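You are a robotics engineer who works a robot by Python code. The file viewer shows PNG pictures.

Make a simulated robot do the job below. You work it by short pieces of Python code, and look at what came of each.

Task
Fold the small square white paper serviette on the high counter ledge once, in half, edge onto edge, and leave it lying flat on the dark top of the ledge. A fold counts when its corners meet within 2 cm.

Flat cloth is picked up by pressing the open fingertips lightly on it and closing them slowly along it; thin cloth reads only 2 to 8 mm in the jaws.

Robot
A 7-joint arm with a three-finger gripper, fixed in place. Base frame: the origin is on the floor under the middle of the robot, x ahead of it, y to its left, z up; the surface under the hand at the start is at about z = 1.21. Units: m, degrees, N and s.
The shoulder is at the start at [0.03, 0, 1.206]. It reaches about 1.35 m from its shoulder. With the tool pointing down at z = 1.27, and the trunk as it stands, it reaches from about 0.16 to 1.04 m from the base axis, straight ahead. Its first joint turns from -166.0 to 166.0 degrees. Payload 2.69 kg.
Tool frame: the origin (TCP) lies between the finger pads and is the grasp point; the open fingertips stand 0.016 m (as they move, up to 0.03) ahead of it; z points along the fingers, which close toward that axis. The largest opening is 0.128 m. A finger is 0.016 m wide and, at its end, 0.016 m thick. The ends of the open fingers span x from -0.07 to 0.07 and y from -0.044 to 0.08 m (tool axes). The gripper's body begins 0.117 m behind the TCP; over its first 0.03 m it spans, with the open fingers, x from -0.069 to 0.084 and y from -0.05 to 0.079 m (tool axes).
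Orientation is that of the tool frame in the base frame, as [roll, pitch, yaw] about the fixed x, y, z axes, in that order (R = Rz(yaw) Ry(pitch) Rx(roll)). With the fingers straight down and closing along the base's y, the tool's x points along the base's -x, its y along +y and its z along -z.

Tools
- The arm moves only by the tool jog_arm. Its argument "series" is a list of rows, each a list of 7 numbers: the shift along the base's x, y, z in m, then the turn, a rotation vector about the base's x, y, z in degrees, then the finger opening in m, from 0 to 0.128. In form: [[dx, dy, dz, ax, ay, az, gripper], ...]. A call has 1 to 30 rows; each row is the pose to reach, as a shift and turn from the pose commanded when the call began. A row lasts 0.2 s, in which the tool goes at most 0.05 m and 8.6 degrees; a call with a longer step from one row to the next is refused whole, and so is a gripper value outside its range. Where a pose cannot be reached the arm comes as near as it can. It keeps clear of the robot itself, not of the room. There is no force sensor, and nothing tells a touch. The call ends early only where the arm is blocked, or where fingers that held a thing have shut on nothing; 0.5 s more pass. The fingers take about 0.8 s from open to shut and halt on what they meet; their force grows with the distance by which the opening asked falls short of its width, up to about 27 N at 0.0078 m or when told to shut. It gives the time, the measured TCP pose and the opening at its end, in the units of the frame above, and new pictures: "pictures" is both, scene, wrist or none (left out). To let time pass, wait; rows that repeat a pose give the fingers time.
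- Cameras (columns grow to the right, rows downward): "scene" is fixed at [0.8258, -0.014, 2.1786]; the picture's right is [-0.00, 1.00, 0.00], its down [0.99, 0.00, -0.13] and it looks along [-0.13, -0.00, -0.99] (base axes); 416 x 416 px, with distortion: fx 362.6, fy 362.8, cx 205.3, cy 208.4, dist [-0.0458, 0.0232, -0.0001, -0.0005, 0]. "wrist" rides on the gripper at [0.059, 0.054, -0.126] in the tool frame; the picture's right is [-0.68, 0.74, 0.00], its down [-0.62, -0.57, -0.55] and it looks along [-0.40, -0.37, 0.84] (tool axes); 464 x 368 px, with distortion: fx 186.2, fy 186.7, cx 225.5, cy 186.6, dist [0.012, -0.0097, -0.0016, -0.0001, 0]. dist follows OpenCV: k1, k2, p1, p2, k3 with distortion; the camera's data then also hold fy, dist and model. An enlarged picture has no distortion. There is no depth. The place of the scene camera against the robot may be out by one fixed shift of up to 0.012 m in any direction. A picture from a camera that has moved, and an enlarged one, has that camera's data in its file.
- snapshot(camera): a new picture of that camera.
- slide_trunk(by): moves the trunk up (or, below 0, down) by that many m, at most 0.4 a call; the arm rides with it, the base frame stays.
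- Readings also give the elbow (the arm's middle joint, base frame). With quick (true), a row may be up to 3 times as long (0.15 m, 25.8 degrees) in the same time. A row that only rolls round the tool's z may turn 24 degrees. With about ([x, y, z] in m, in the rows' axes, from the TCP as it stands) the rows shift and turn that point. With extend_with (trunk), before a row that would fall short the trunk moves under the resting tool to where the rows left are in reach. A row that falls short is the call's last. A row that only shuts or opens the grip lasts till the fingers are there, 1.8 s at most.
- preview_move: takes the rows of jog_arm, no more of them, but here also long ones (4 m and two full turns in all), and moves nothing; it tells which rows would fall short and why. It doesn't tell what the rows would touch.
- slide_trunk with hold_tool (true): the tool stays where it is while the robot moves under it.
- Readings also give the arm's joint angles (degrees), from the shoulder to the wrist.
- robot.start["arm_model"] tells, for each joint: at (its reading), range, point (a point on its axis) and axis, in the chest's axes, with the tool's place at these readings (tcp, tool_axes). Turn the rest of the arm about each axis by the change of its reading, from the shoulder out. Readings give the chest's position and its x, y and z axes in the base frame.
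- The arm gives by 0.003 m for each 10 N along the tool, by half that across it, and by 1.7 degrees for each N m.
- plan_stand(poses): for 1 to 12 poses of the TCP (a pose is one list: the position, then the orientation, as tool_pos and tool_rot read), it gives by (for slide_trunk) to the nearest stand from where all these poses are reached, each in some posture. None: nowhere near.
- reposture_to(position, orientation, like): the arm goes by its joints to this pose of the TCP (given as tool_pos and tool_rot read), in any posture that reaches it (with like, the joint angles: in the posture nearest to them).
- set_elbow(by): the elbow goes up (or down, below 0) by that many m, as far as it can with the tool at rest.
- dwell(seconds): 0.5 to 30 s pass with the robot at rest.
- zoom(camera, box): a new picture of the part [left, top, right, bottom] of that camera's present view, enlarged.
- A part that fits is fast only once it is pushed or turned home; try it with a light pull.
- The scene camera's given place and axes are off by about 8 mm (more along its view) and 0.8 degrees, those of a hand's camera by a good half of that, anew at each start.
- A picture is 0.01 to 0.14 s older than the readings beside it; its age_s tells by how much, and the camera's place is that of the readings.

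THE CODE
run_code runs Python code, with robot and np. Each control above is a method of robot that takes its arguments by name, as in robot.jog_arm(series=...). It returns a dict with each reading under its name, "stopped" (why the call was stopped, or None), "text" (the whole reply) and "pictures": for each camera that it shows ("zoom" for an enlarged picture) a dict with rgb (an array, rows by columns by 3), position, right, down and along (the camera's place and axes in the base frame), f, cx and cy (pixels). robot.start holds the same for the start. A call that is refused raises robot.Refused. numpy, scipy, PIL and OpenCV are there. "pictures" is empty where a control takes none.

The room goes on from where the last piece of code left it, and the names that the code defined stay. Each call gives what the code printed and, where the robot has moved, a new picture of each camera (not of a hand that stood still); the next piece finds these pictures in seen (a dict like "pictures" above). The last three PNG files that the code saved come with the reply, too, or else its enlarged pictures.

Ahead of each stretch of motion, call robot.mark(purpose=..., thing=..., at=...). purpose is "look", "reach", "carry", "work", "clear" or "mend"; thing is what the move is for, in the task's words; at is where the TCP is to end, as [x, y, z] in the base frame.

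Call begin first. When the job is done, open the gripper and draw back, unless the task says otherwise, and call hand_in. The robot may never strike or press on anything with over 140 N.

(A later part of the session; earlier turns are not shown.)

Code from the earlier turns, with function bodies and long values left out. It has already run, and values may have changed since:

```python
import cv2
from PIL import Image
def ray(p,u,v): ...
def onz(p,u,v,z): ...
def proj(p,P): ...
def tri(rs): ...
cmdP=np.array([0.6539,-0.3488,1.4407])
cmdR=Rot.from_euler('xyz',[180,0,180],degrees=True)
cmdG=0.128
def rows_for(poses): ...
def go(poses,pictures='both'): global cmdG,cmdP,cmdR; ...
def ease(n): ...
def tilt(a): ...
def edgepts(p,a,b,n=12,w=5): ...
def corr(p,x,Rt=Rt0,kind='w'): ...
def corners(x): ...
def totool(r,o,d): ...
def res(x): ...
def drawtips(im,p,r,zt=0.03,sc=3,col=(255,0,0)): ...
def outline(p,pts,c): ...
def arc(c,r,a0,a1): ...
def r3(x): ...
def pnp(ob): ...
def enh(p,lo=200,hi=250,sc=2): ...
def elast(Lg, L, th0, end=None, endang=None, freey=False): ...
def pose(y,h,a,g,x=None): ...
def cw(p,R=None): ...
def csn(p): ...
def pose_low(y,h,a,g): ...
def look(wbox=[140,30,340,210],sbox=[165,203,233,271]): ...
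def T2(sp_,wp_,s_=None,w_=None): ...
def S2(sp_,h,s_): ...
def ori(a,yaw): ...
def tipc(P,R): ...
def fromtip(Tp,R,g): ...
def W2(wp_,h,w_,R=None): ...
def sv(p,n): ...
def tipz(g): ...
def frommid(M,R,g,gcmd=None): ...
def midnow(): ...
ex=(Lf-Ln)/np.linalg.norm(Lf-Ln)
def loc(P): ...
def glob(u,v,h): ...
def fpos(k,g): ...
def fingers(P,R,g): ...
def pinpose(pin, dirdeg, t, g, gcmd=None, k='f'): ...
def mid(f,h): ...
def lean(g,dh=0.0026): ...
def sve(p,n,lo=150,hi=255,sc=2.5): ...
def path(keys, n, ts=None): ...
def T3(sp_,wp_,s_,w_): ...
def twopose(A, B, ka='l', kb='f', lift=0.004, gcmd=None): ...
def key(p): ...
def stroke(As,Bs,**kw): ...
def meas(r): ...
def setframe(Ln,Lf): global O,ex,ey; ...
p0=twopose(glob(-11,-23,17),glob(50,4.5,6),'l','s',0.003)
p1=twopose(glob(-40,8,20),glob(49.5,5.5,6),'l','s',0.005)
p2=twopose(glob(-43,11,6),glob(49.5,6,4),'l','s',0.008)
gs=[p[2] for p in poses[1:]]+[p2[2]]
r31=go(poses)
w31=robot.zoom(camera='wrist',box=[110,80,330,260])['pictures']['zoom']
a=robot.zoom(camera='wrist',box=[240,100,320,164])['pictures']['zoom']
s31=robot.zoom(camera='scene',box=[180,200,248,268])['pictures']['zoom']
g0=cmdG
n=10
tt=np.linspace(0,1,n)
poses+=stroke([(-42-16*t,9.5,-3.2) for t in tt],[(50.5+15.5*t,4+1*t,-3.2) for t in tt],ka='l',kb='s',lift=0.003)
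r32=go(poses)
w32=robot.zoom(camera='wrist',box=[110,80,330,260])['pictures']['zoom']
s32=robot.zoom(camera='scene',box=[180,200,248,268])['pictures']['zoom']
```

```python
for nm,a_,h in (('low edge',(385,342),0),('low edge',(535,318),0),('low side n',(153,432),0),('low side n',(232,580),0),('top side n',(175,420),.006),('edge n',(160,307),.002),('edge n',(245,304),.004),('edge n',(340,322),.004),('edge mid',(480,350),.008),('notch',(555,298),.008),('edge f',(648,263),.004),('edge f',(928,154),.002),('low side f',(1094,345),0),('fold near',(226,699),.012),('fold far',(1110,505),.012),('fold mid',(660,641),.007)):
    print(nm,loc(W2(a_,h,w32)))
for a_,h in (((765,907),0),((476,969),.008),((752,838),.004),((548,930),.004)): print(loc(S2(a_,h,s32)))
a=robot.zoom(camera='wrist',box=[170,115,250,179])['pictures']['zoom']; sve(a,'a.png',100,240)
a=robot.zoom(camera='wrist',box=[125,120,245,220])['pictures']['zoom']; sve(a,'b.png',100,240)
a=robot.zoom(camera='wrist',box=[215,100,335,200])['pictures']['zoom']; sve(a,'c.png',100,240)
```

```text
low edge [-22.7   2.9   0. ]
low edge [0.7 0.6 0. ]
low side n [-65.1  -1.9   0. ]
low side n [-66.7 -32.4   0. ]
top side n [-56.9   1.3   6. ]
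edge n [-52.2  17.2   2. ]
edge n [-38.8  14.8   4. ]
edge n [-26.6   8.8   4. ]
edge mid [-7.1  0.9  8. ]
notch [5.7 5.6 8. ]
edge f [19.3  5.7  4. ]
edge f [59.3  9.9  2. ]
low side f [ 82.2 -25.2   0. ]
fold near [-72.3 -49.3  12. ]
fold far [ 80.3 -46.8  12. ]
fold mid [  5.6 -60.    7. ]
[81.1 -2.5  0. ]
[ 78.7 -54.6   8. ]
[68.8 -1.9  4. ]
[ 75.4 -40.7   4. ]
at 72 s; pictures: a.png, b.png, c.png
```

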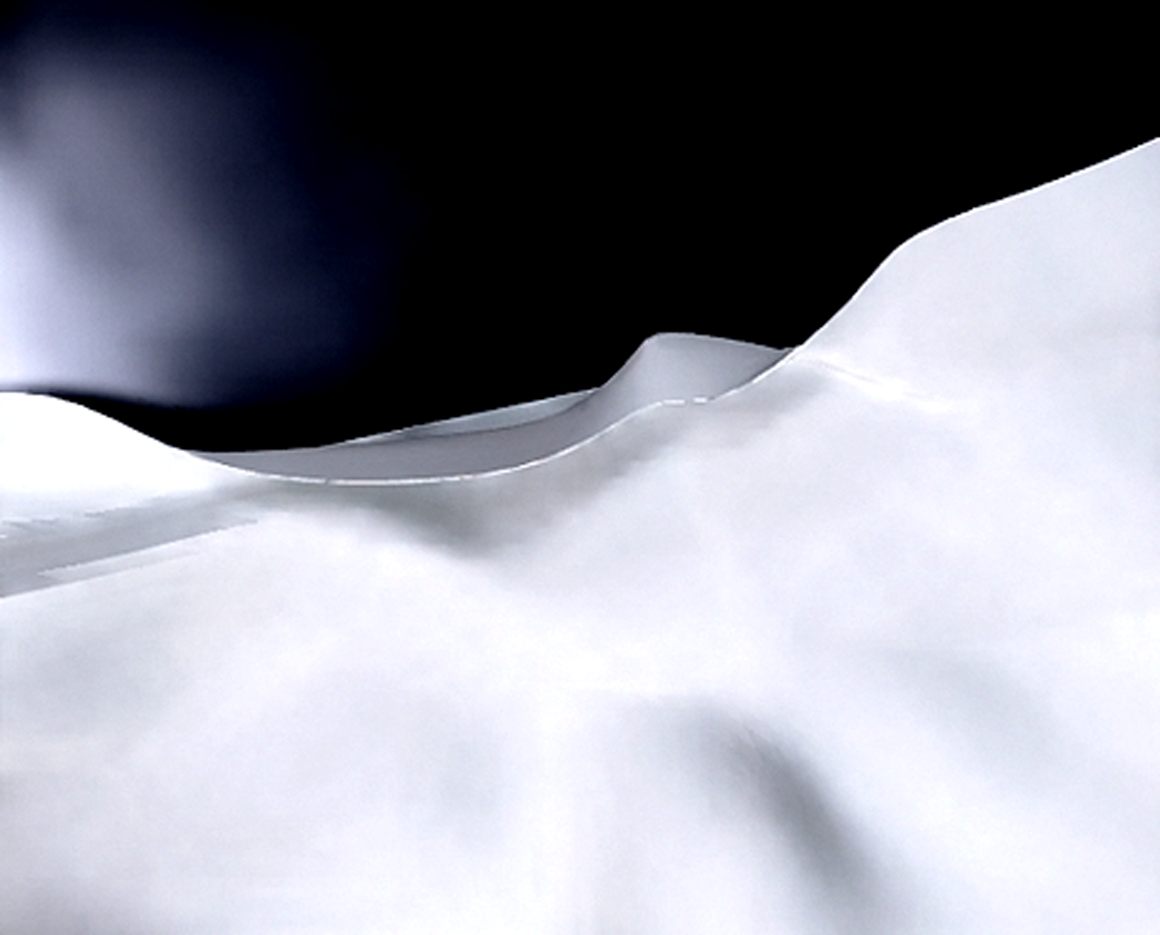

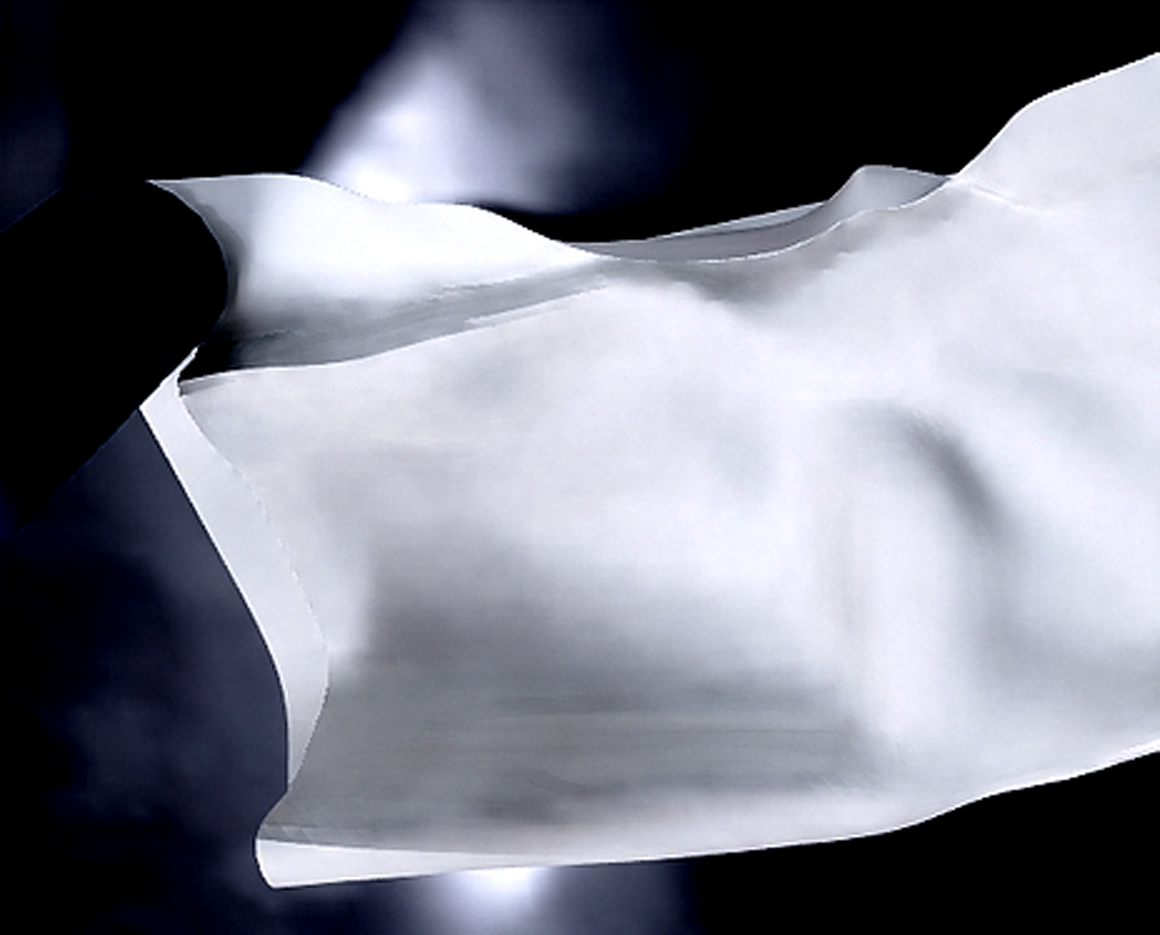

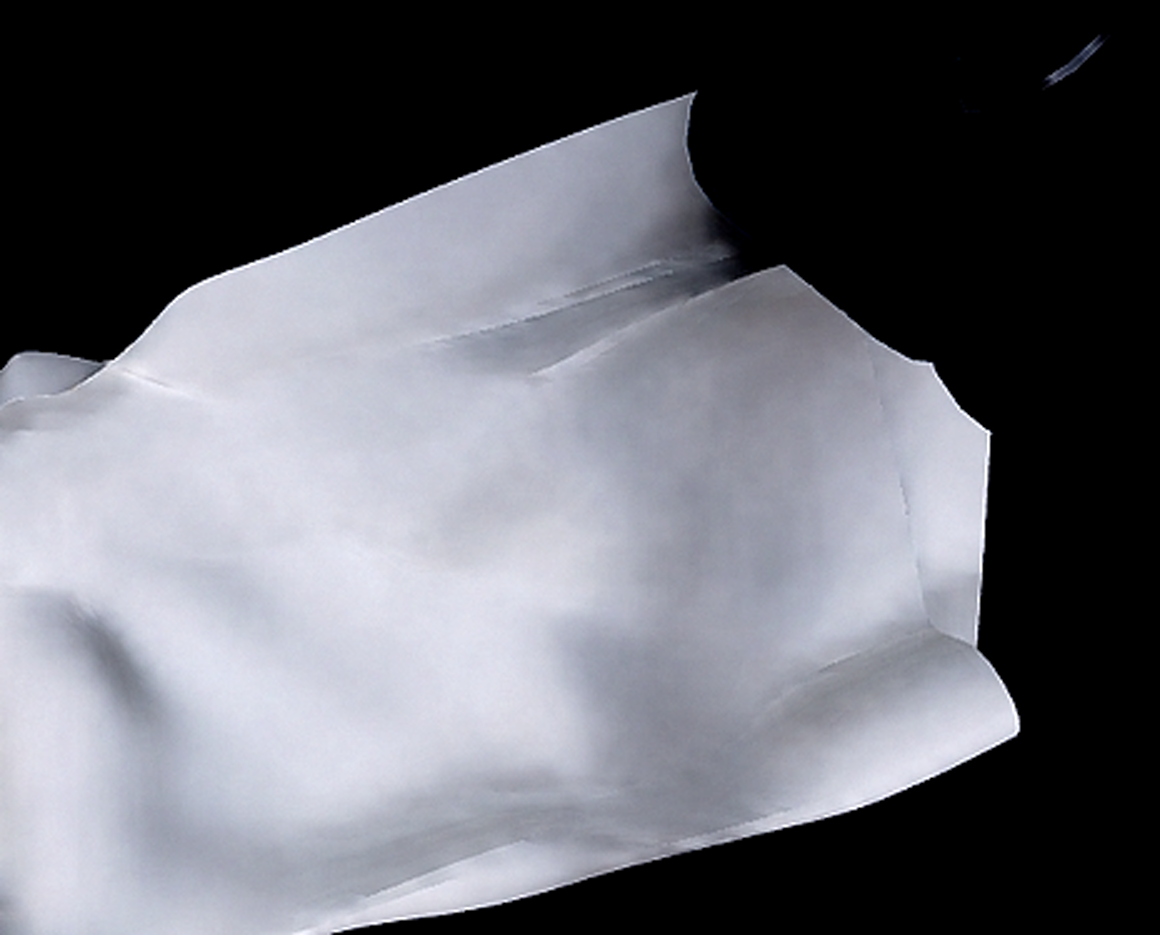

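```python
p1=twopose(glob(-56,22,30),glob(67,18,30),'l','s',0.018)
poses=path([(tipc(cmdP,cmdR)+[0,0,0.016],cmdR,cmdG),(key(p1)[0],p1[1],cmdG)],6,[0,.45,1])
robot.mark(purpose='clear',thing='paper serviette',at=poses[-1][0].round(4).tolist())
r33=go(poses)
w33=robot.zoom(camera='wrist',box=[130,80,330,240])['pictures']['zoom']; sve(w33,'a.png',60,255)
s33=robot.zoom(camera='scene',box=[180,200,248,268])['pictures']['zoom']; sve(s33,'b.png',60,255)
```

```text
clock: 74.0
tool_pos: [0.7642, 0.0309, 1.2624]
tool_rot: [-175.1, 8.5, 133.5]
gripper_width: 0.1273
joint angles: [-6.2, 11.2, 20.8, 79.8, -10.6, 67.3, 57.0]
elbow: [0.2634, 0.0242, 1.6864]
joints allow a turn about the tool's z of: [110.0, -220.0]
trunk travel left (down, up): [-0.153, 0.197]
chest position: [0.0006, -0.0001, 1.2048]
chest axes: [[1.0, 0.0001, 0.0], [-0.0001, 1.0, 0.0001], [0.0, -0.0001, 1.0]]
stopped None cmd [0.7648 0.0308 1.2631] err [-0.0006  0.0001 -0.0007]
at 74 s; pictures: scene, wrist, a.png, b.png
```

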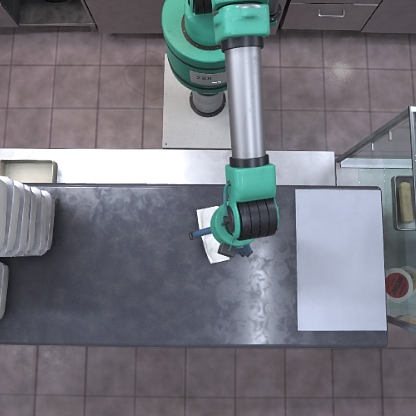

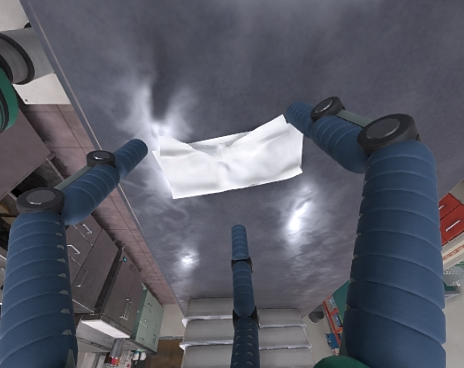

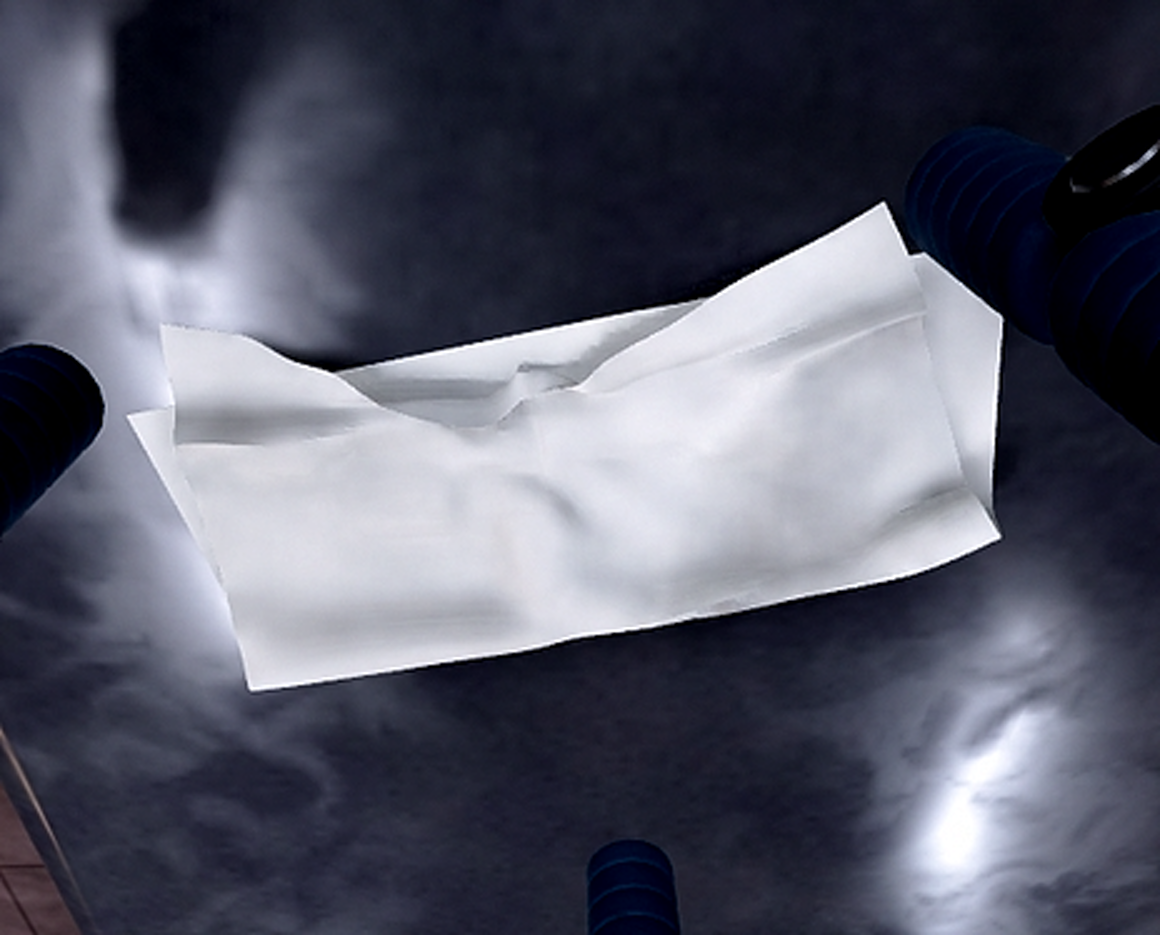

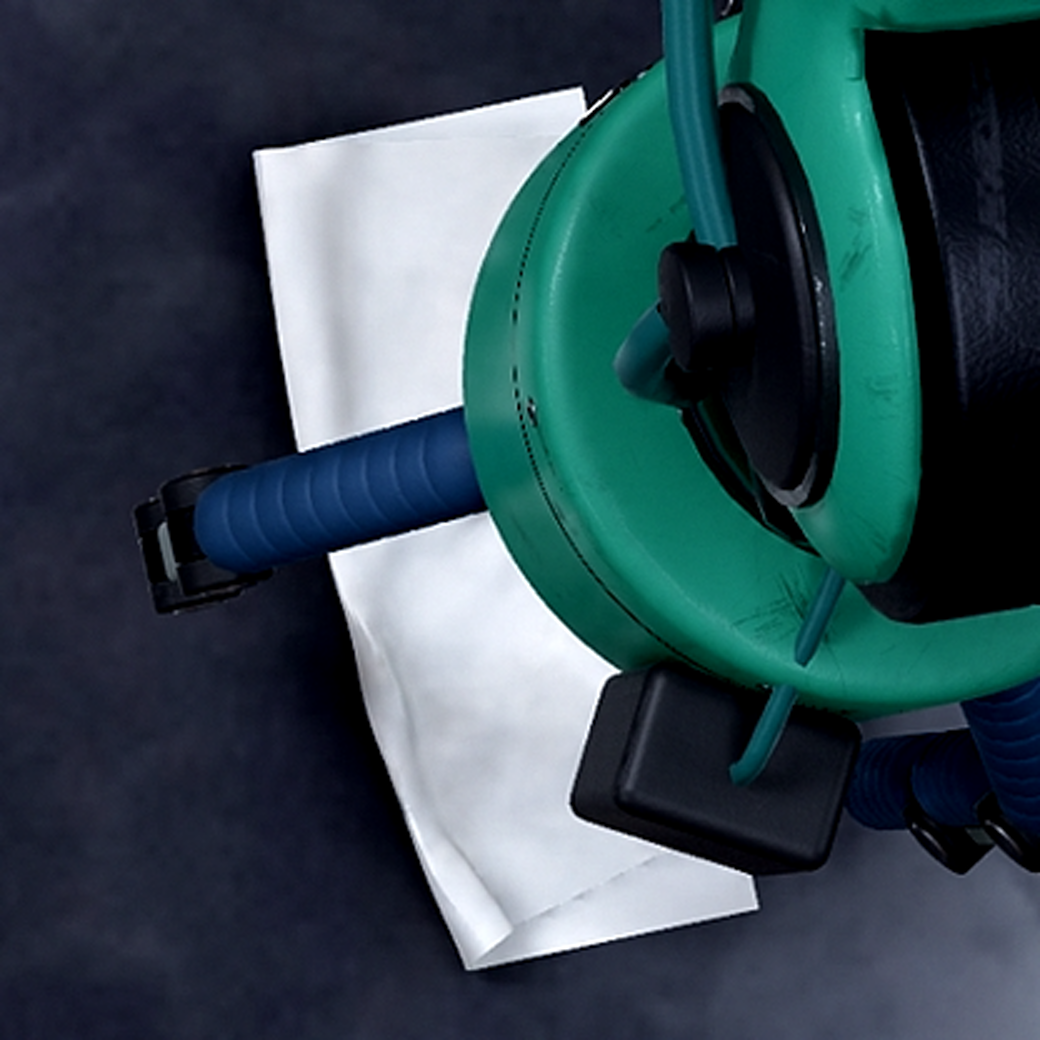

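```python
setframe(S2((582,87),0,s33),S2((759,908),0,s33))
for nm,a_,h in (('low near',(127,414),0),('low edge',(700,298),0),('top near',(161,324),.003),('top near',(161,324),.008),('top far',(885,202),.003),('top far',(885,202),.008),('crease n',(177,443),.007),('crease f',(924,315),.007),('notch',(520,366),.007),('edge mid',(470,428),.012),('edge n',(385,408),.006),('kink',(580,386),.005),('dimple',(550,495),.006)):
    print(nm,loc(W2(a_,h,w33)))
print('fold near',T3((254,151),(250,691),s33,w33),'fold far',T3((468,968),(1001,537),s33,w33),'low near',T3((582,87),(127,414),s33,w33),'valley far',T3((511,932),(967,487),s33,w33))
for a_ in ((275,300),(298,450),(330,555),(362,690),(410,830)): print(loc(S2(a_,.007,s33)))
a=robot.zoom(camera='wrist',box=[185,120,257,178])['pictures']['zoom']; sve(a,'a.png',100,240)
a=robot.zoom(camera='wrist',box=[145,125,245,205])['pictures']['zoom']; sve(a,'b.png',40,240)
a=robot.zoom(camera='wrist',box=[220,105,320,185])['pictures']['zoom']; sve(a,'c.png',40,240)
```

```text
frame [0.7637 0.043  1.2105] 12.4 0.149
low near [-72.8  -0.5   0. ]
low edge [26.5 -0.3  0. ]
top near [-58.4  15.3   3. ]
top near [-56.1  17.5   8. ]
top far [55.2 10.7  3. ]
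top far [54. 13.  8.]
crease n [-63.6  -3.8   7. ]
crease f [60.3 -7.1  7. ]
notch [-3.8 -2.1  7. ]
edge mid [-13.7  -8.7  12. ]
edge n [-27.7  -5.5   6. ]
kink [ 4.8 -9.   5. ]
dimple [ -4.4 -29.1   6. ]
fold near (array([-73.5, -60.1,  10.6]), np.float64(0.0007)) fold far (array([ 74. , -52.4,  11.5]), np.float64(0.0001)) low near (array([-74. ,  -0.4,  -0.7]), np.float64(0.0015)) valley far (array([ 69.4, -43.7,   6.2]), np.float64(0.0004))
[-47.4 -61.7   7. ]
[-20.6 -63.1   7. ]
[ -1.2 -61.3   7. ]
[ 23.1 -60.6   7. ]
[ 48.7 -57.4   7. ]
at 74 s; pictures: a.png, b.png, c.png
```

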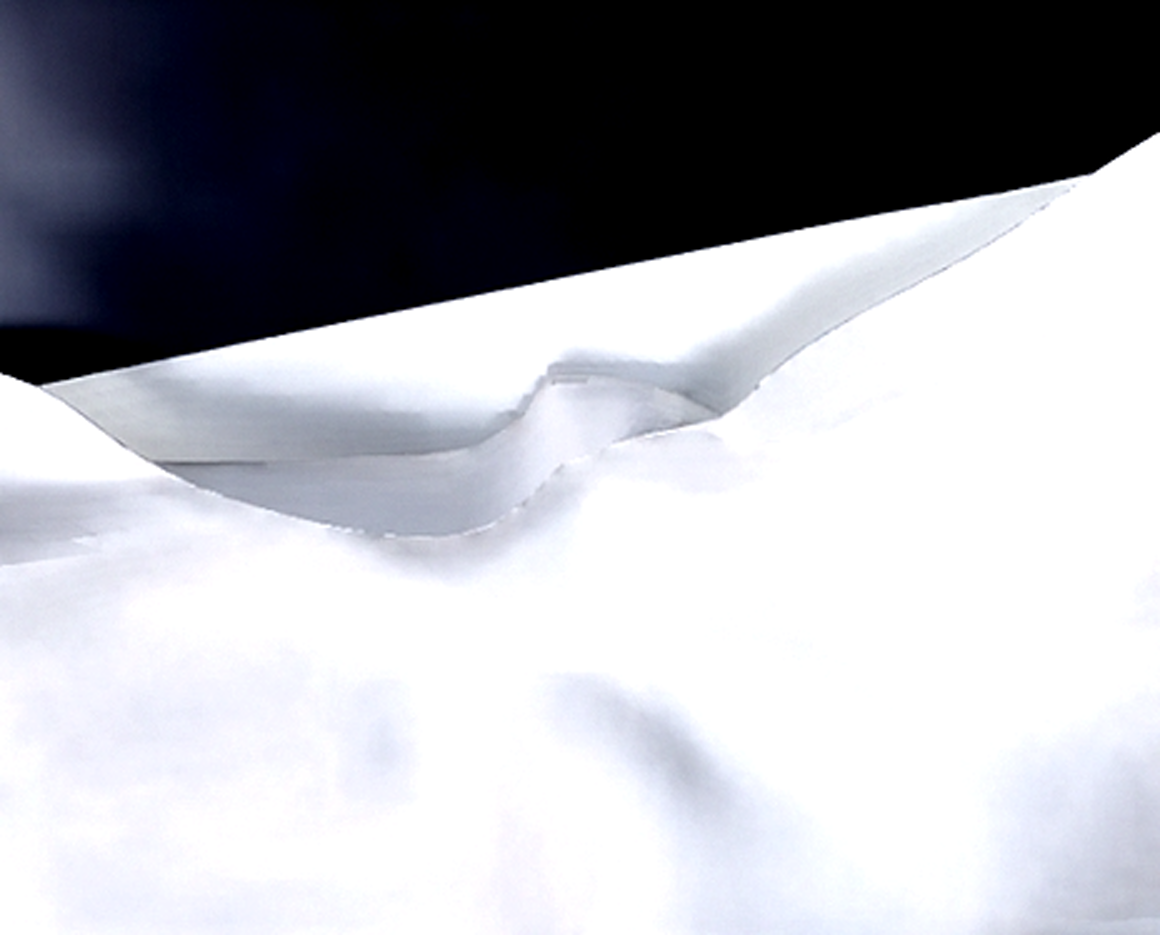

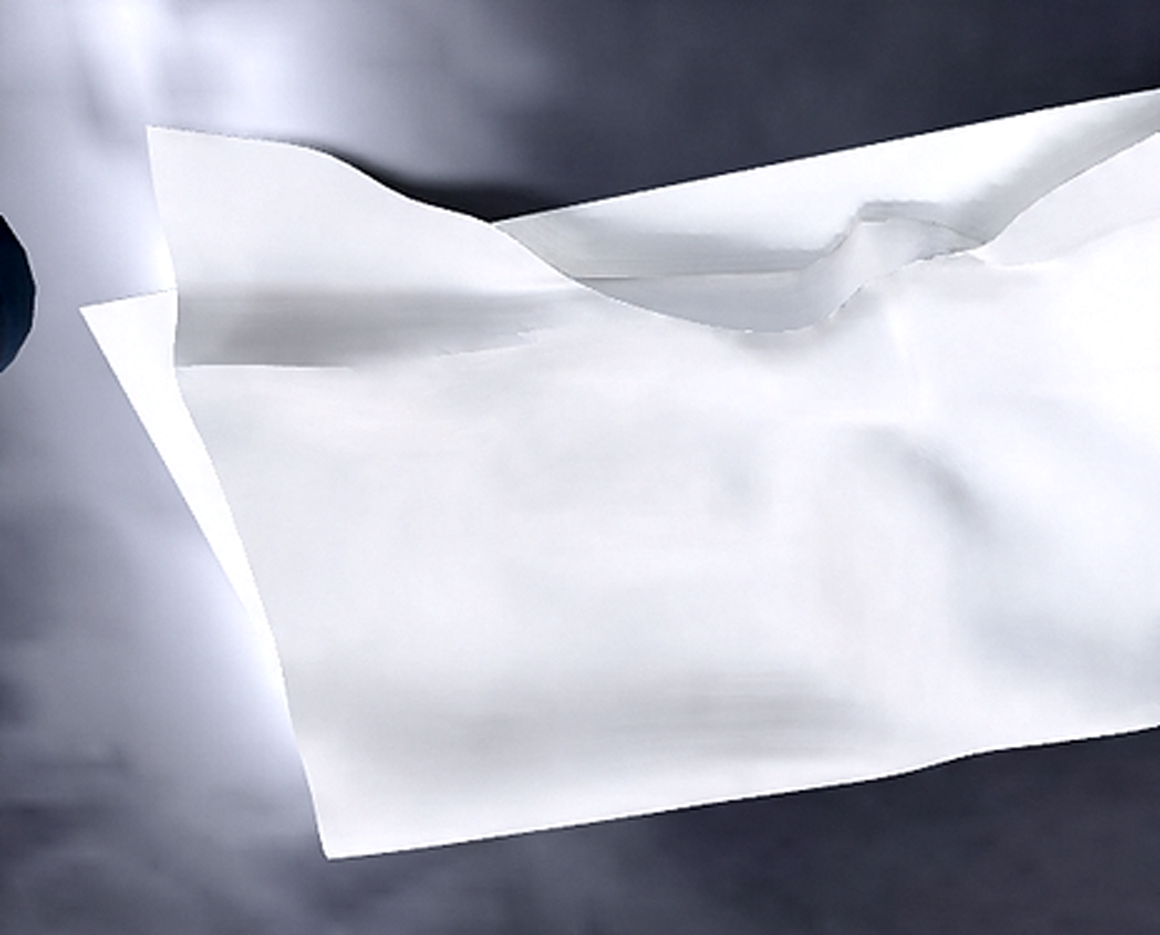

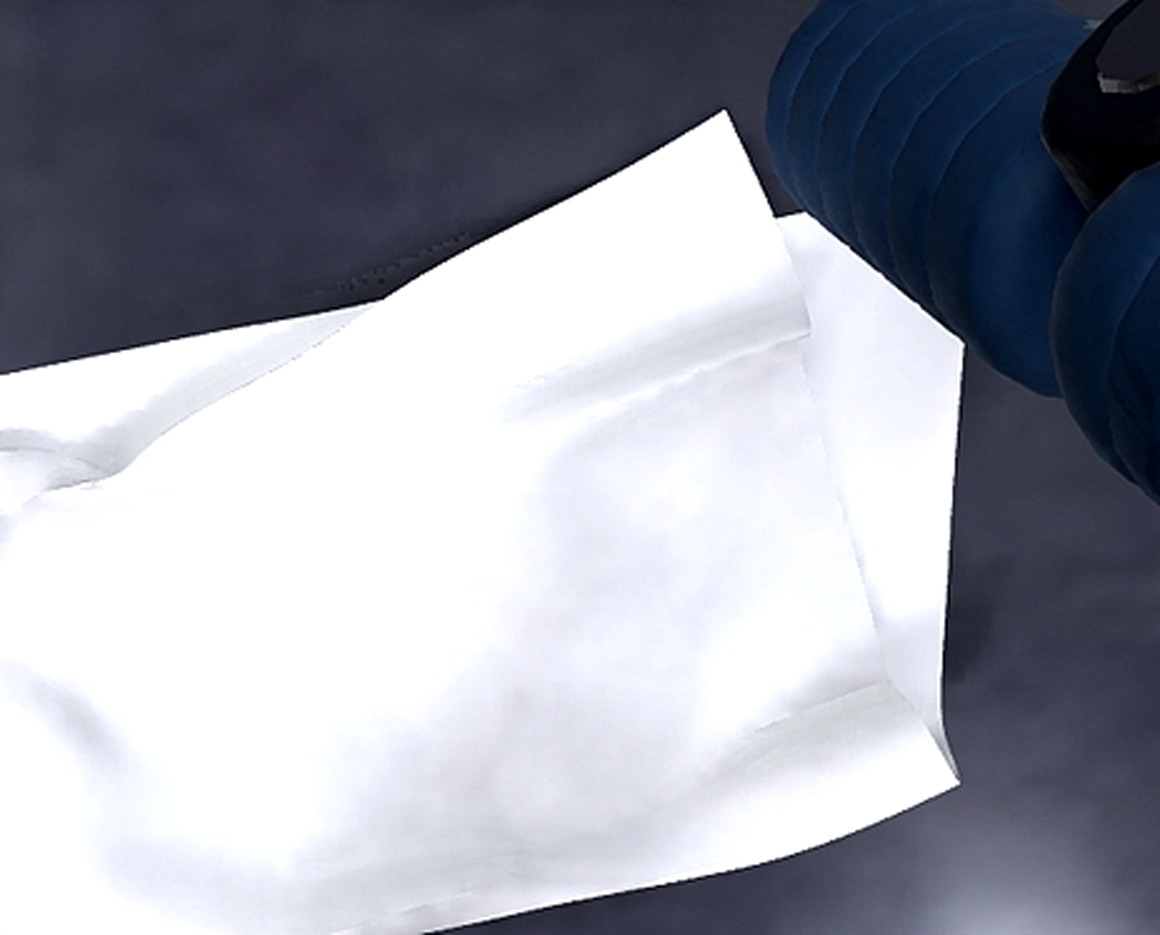

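```python
def avg(cam,box,n=6):
    ps=[robot.zoom(camera=cam,box=box)['pictures']['zoom'] for _ in range(n)]
    return ps[0],np.mean([p['rgb'].astype(float).mean(2) for p in ps],0)
def hp(g,name,s=6,k=18,sc=2.5):
    h=g-cv2.GaussianBlur(g,(0,0),s)
    Image.fromarray(cv2.resize(np.clip(128+k*h,0,255).astype(np.uint8),None,fx=sc,fy=sc,interpolation=cv2.INTER_CUBIC)).save(name)
p,g=avg('wrist',[185,132,261,193]); hp(g,'a.png',8,25)
p,g=avg('wrist',[235,125,311,186]); hp(g,'b.png',8,25)
a=robot.zoom(camera='scene',box=[198,238,232,272])['pictures']['zoom']; sve(a,'c.png',120,255)
```

```text
at 74 s; pictures: a.png, b.png, c.png
```

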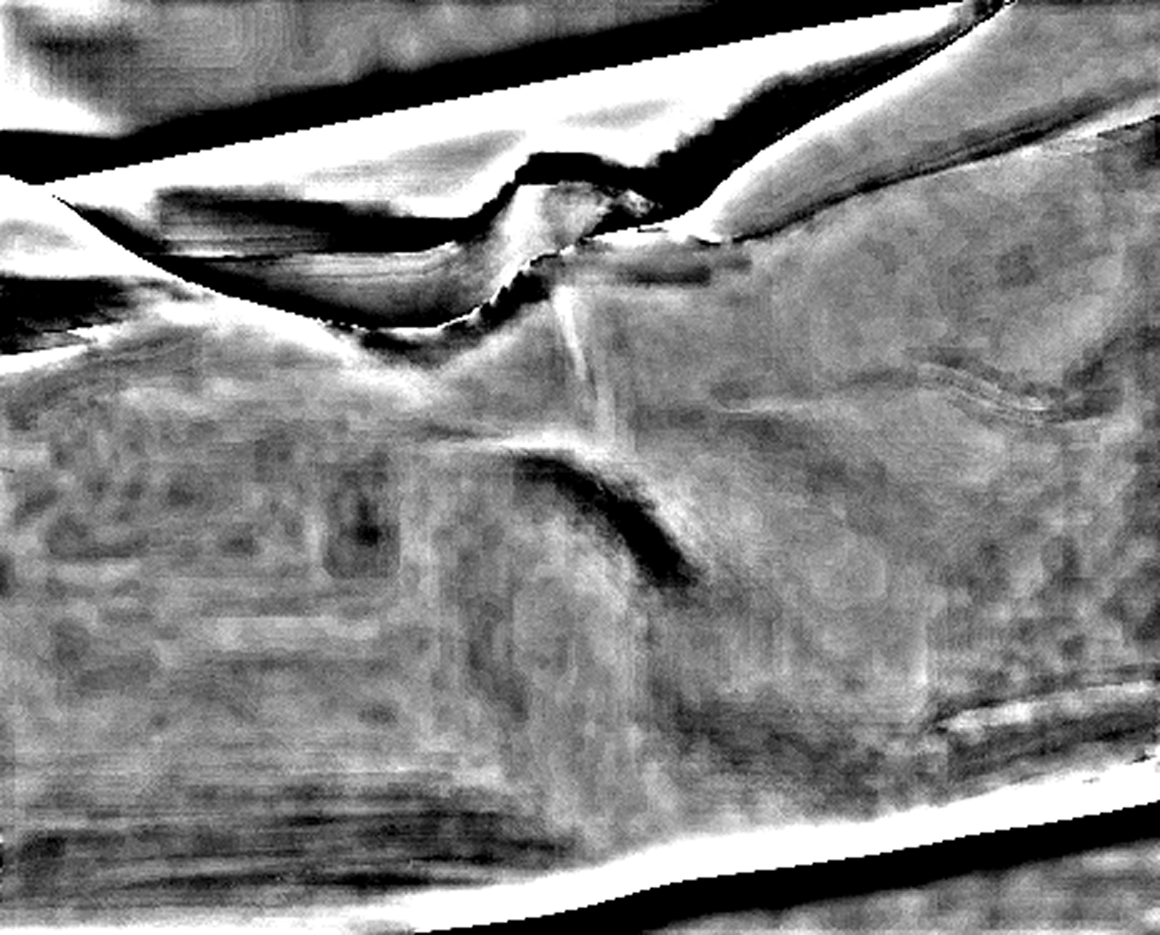

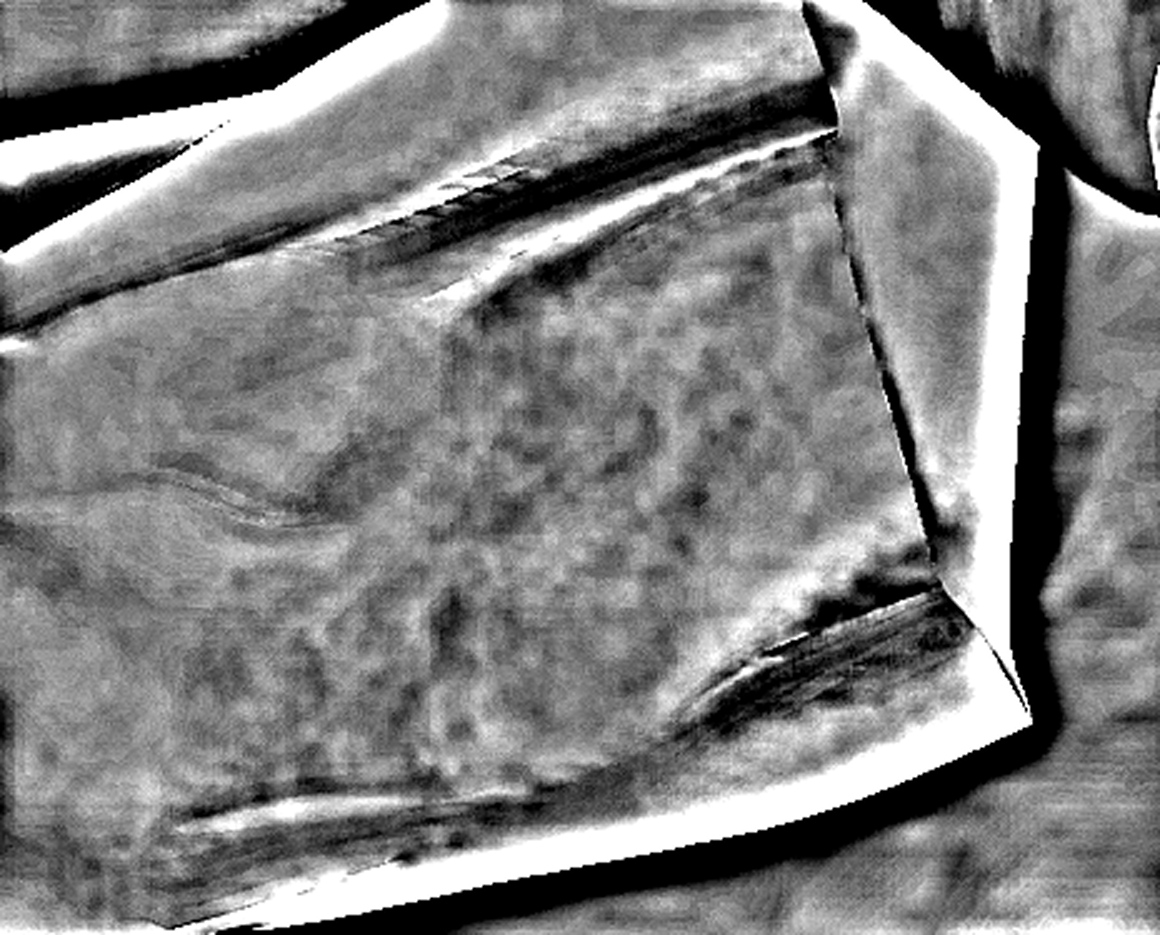

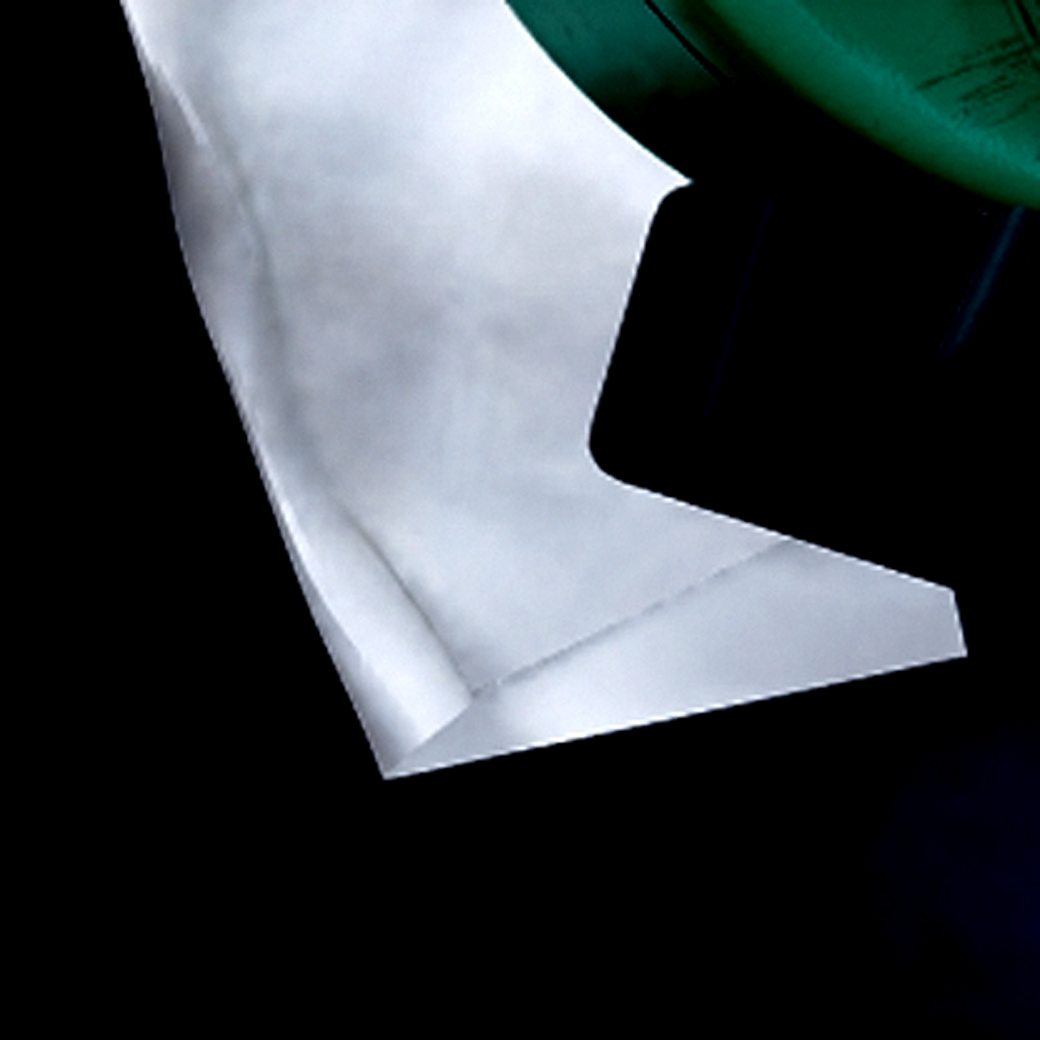

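```python
BASE=np.degrees(np.arctan2(ex[1],ex[0])); D2=BASE+280
pa_=pinpose(glob(-13,1,24),D2,2.0,0.016,k='l'); pb_=pinpose(glob(-13,0.5,9),D2,2.1,0.016,k='l')
poses=path([key(pa_),key(pb_)],13,[0,.8,1])
gs=[p[2] for p in poses[1:]]+[0.016]
print([min(float(loc(v)[2]) for v in fingers(P,R,g).values()) for (P,R,_),g in zip(poses,gs)])
poses=[(P,R,g if g>0.0195 else 0.016) for (P,R,_),g in zip(poses,gs)]
robot.mark(purpose='mend',thing='paper serviette',at=(pb_[0]-[0,0,0.01]).round(4).tolist())
r34=go(poses)
w34=robot.zoom(camera='wrist',box=[110,50,340,235])['pictures']['zoom']; sv(w34,'a.png')
print({k:loc(v) for k,v in fingers(*meas(r34)).items()})
```

```text
[27.2, 24.7, 22.6, 21.5, 21.3, 21.8, 22.6, 23.4, 23.9, 24.0, 23.6, 19.1, 13.7, 10.2, 9.0]
clock: 77.5
tool_pos: [0.757, 0.0273, 1.2515]
tool_rot: [178.8, 1.9, 82.4]
gripper_width: 0.0155
joint angles: [-3.0, 10.6, 21.8, 80.3, -2.3, 66.5, 101.5]
elbow: [0.266, 0.0109, 1.6871]
joints allow a turn about the tool's z of: [70.0, -270.0]
trunk travel left (down, up): [-0.153, 0.197]
chest position: [0.0007, 0.0002, 1.2048]
chest axes: [[1.0, 0.0001, -0.0001], [-0.0001, 1.0, -0.0001], [0.0001, 0.0001, 1.0]]
stopped None cmd [0.7566 0.0269 1.2496] err [0.0004 0.0004 0.0019]
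{'s': array([  5.1, -20.4,  11.9]), 'l': array([-12.5,   0.5,  10.9]), 'f': array([-21.8, -25.1,  11.8])}
at 78 s; pictures: scene, wrist, a.png
```

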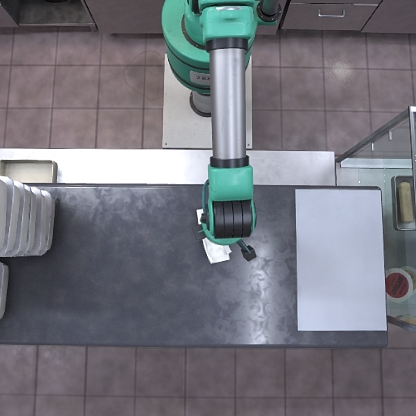

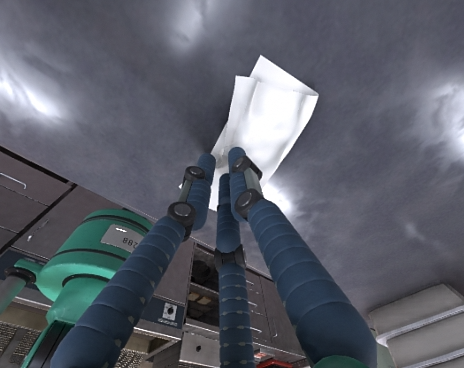

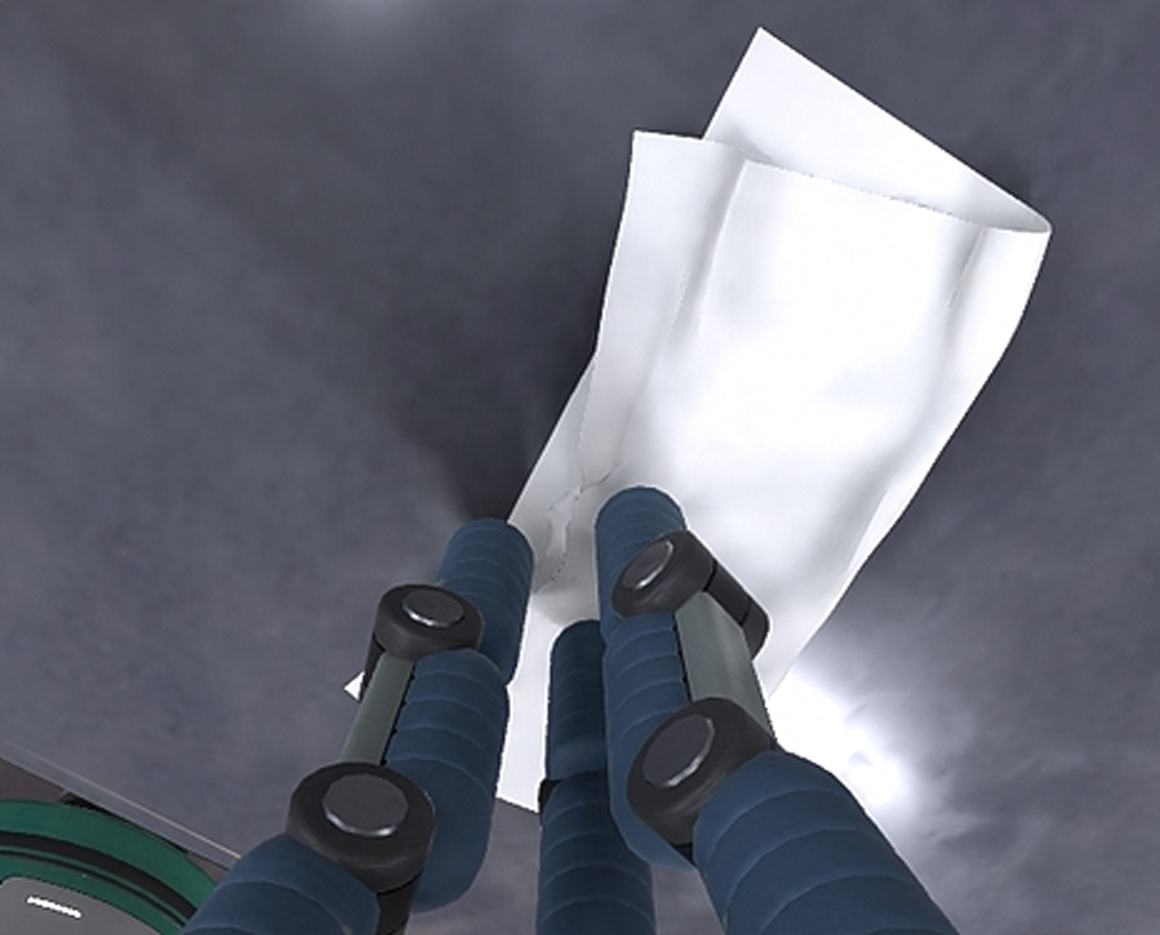

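```python
for nm,a_,h in (('low far',(760,27),0),('low edge',(703,138),0),('low edge',(592,360),0),('low edge',(508,520),0),('top far',(634,130),.003),('top near',(343,688),.003),('notch',(547,510),.005)):
    print(nm,loc(W2(a_,h,w34)))
print('pin tip seen',loc(W2((490,560),.012,w34)),'s tip seen',loc(W2((640,530),.013,w34)))
s34=robot.zoom(camera='scene',box=[180,200,248,268])['pictures']['zoom']; sve(s34,'b.png',60,255)
a=robot.zoom(camera='wrist',box=[185,125,257,183])['pictures']['zoom']; sve(a,'a.png',30,240)
```

```text
low far [76.2 -2.1  0. ]
low edge [60.6 -2.1  0. ]
low edge [23.9 -2.4  0. ]
low edge [-9.2 -2.1  0. ]
top far [56.8  8.   3. ]
top near [-56.8  12.9   3. ]
notch [-2.2 -6.8  5. ]
pin tip seen [-12.6  -0.6  12. ] s tip seen [  4.9 -21.3  13. ]
at 78 s; pictures: b.png, a.png
```

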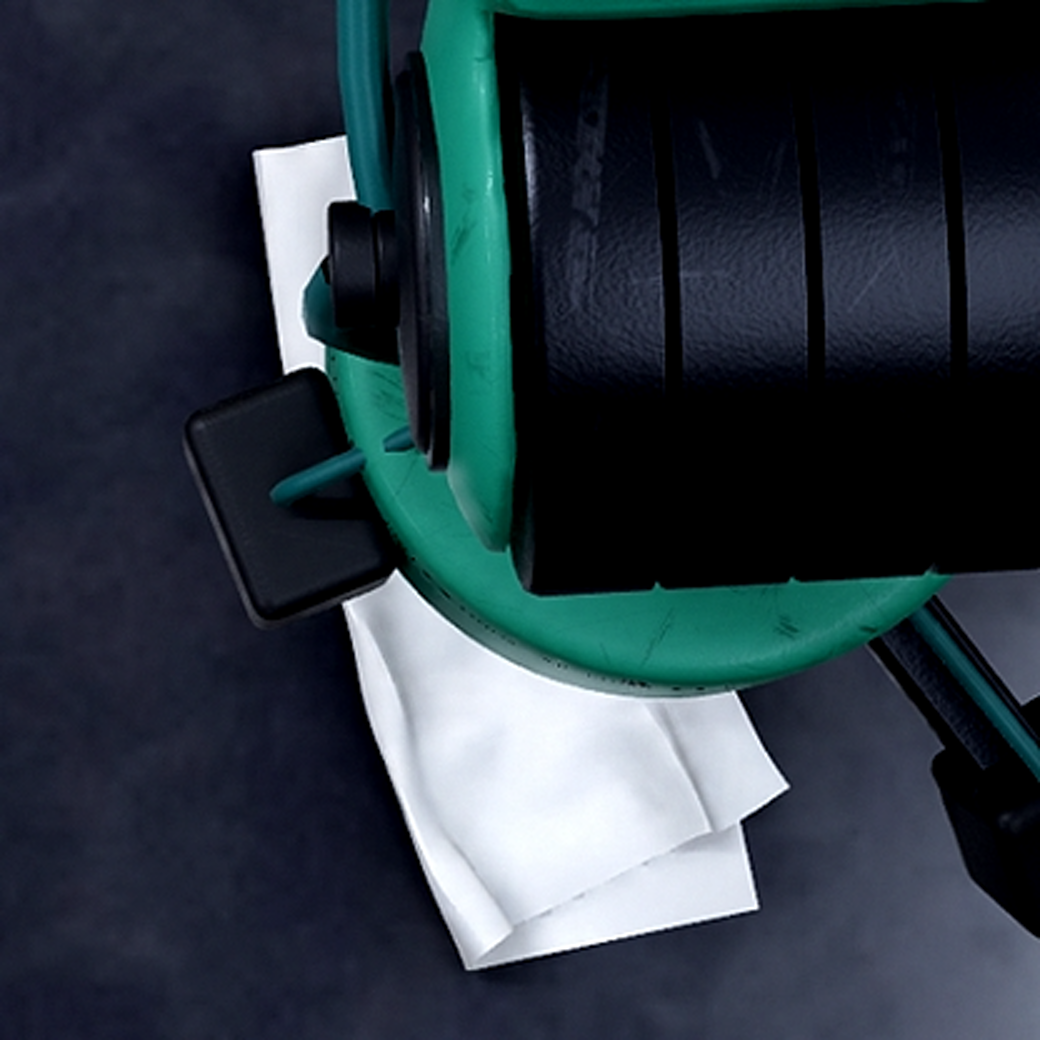

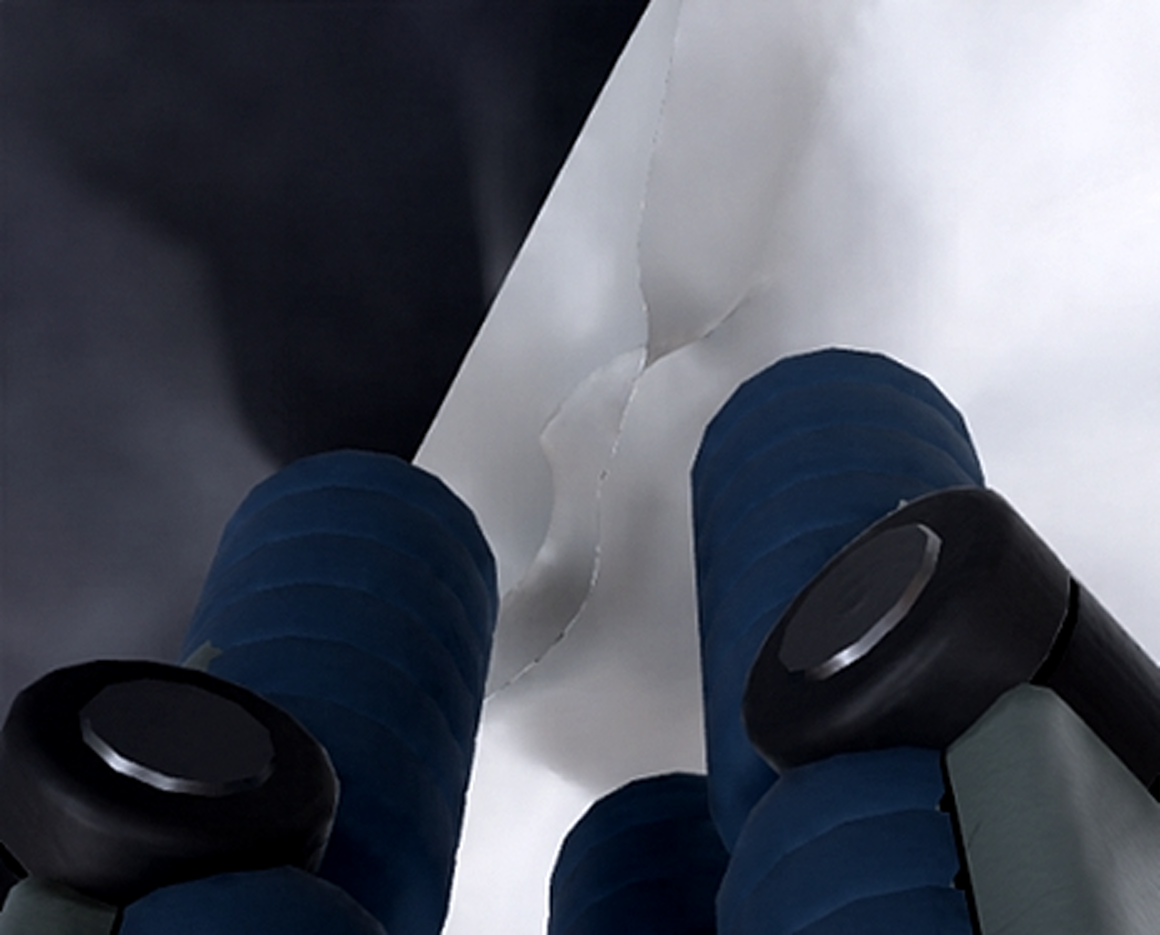

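```python
poses=[pinpose(glob(-13,0.5-2.5*min(1,1.5*t),9-12.3*t),D2,2.1,0.016,k='l') for t in ease(4)]
pin=glob(-13,-2,-3.3)
gs=[0.016,0.0195,0.023,0.0265,0.030,0.0335,0.037,0.0405,0.0405]
poses+=[pinpose(pin,D2,lean(a,0.001),a,b,k='l') for a,b in zip(gs[:-1],gs[1:])]
r35=go(poses)
print({k:loc(v) for k,v in fingers(*meas(r35)).items()})
w35=robot.zoom(camera='wrist',box=[110,40,340,225])['pictures']['zoom']; sv(w35,'a.png')
s35=robot.zoom(camera='scene',box=[180,200,248,268])['pictures']['zoom']; sve(s35,'b.png',60,255)
```

```text
clock: 80.4
tool_pos: [0.7625, 0.0119, 1.2416]
tool_rot: [179.3, 0.9, 82.4]
gripper_width: 0.0408
joint angles: [-1.3, 11.5, 22.0, 79.9, -1.0, 66.1, 99.3]
elbow: [0.2734, 0.0036, 1.6785]
joints allow a turn about the tool's z of: [70.0, -270.0]
trunk travel left (down, up): [-0.153, 0.197]
chest position: [0.0004, 0.0003, 1.2048]
chest axes: [[1.0, 0.0001, 0.0001], [-0.0001, 1.0, -0.0002], [-0.0001, 0.0002, 1.0]]
stopped None cmd [0.762  0.0128 1.2381] err [ 0.0005 -0.0009  0.0035]
{'s': array([ 19. , -40.4,   1.2]), 'l': array([-12.6,  -2.7,   0.3]), 'f': array([-29.5, -48.9,   1. ])}
at 81 s; pictures: scene, wrist, a.png, b.png
```

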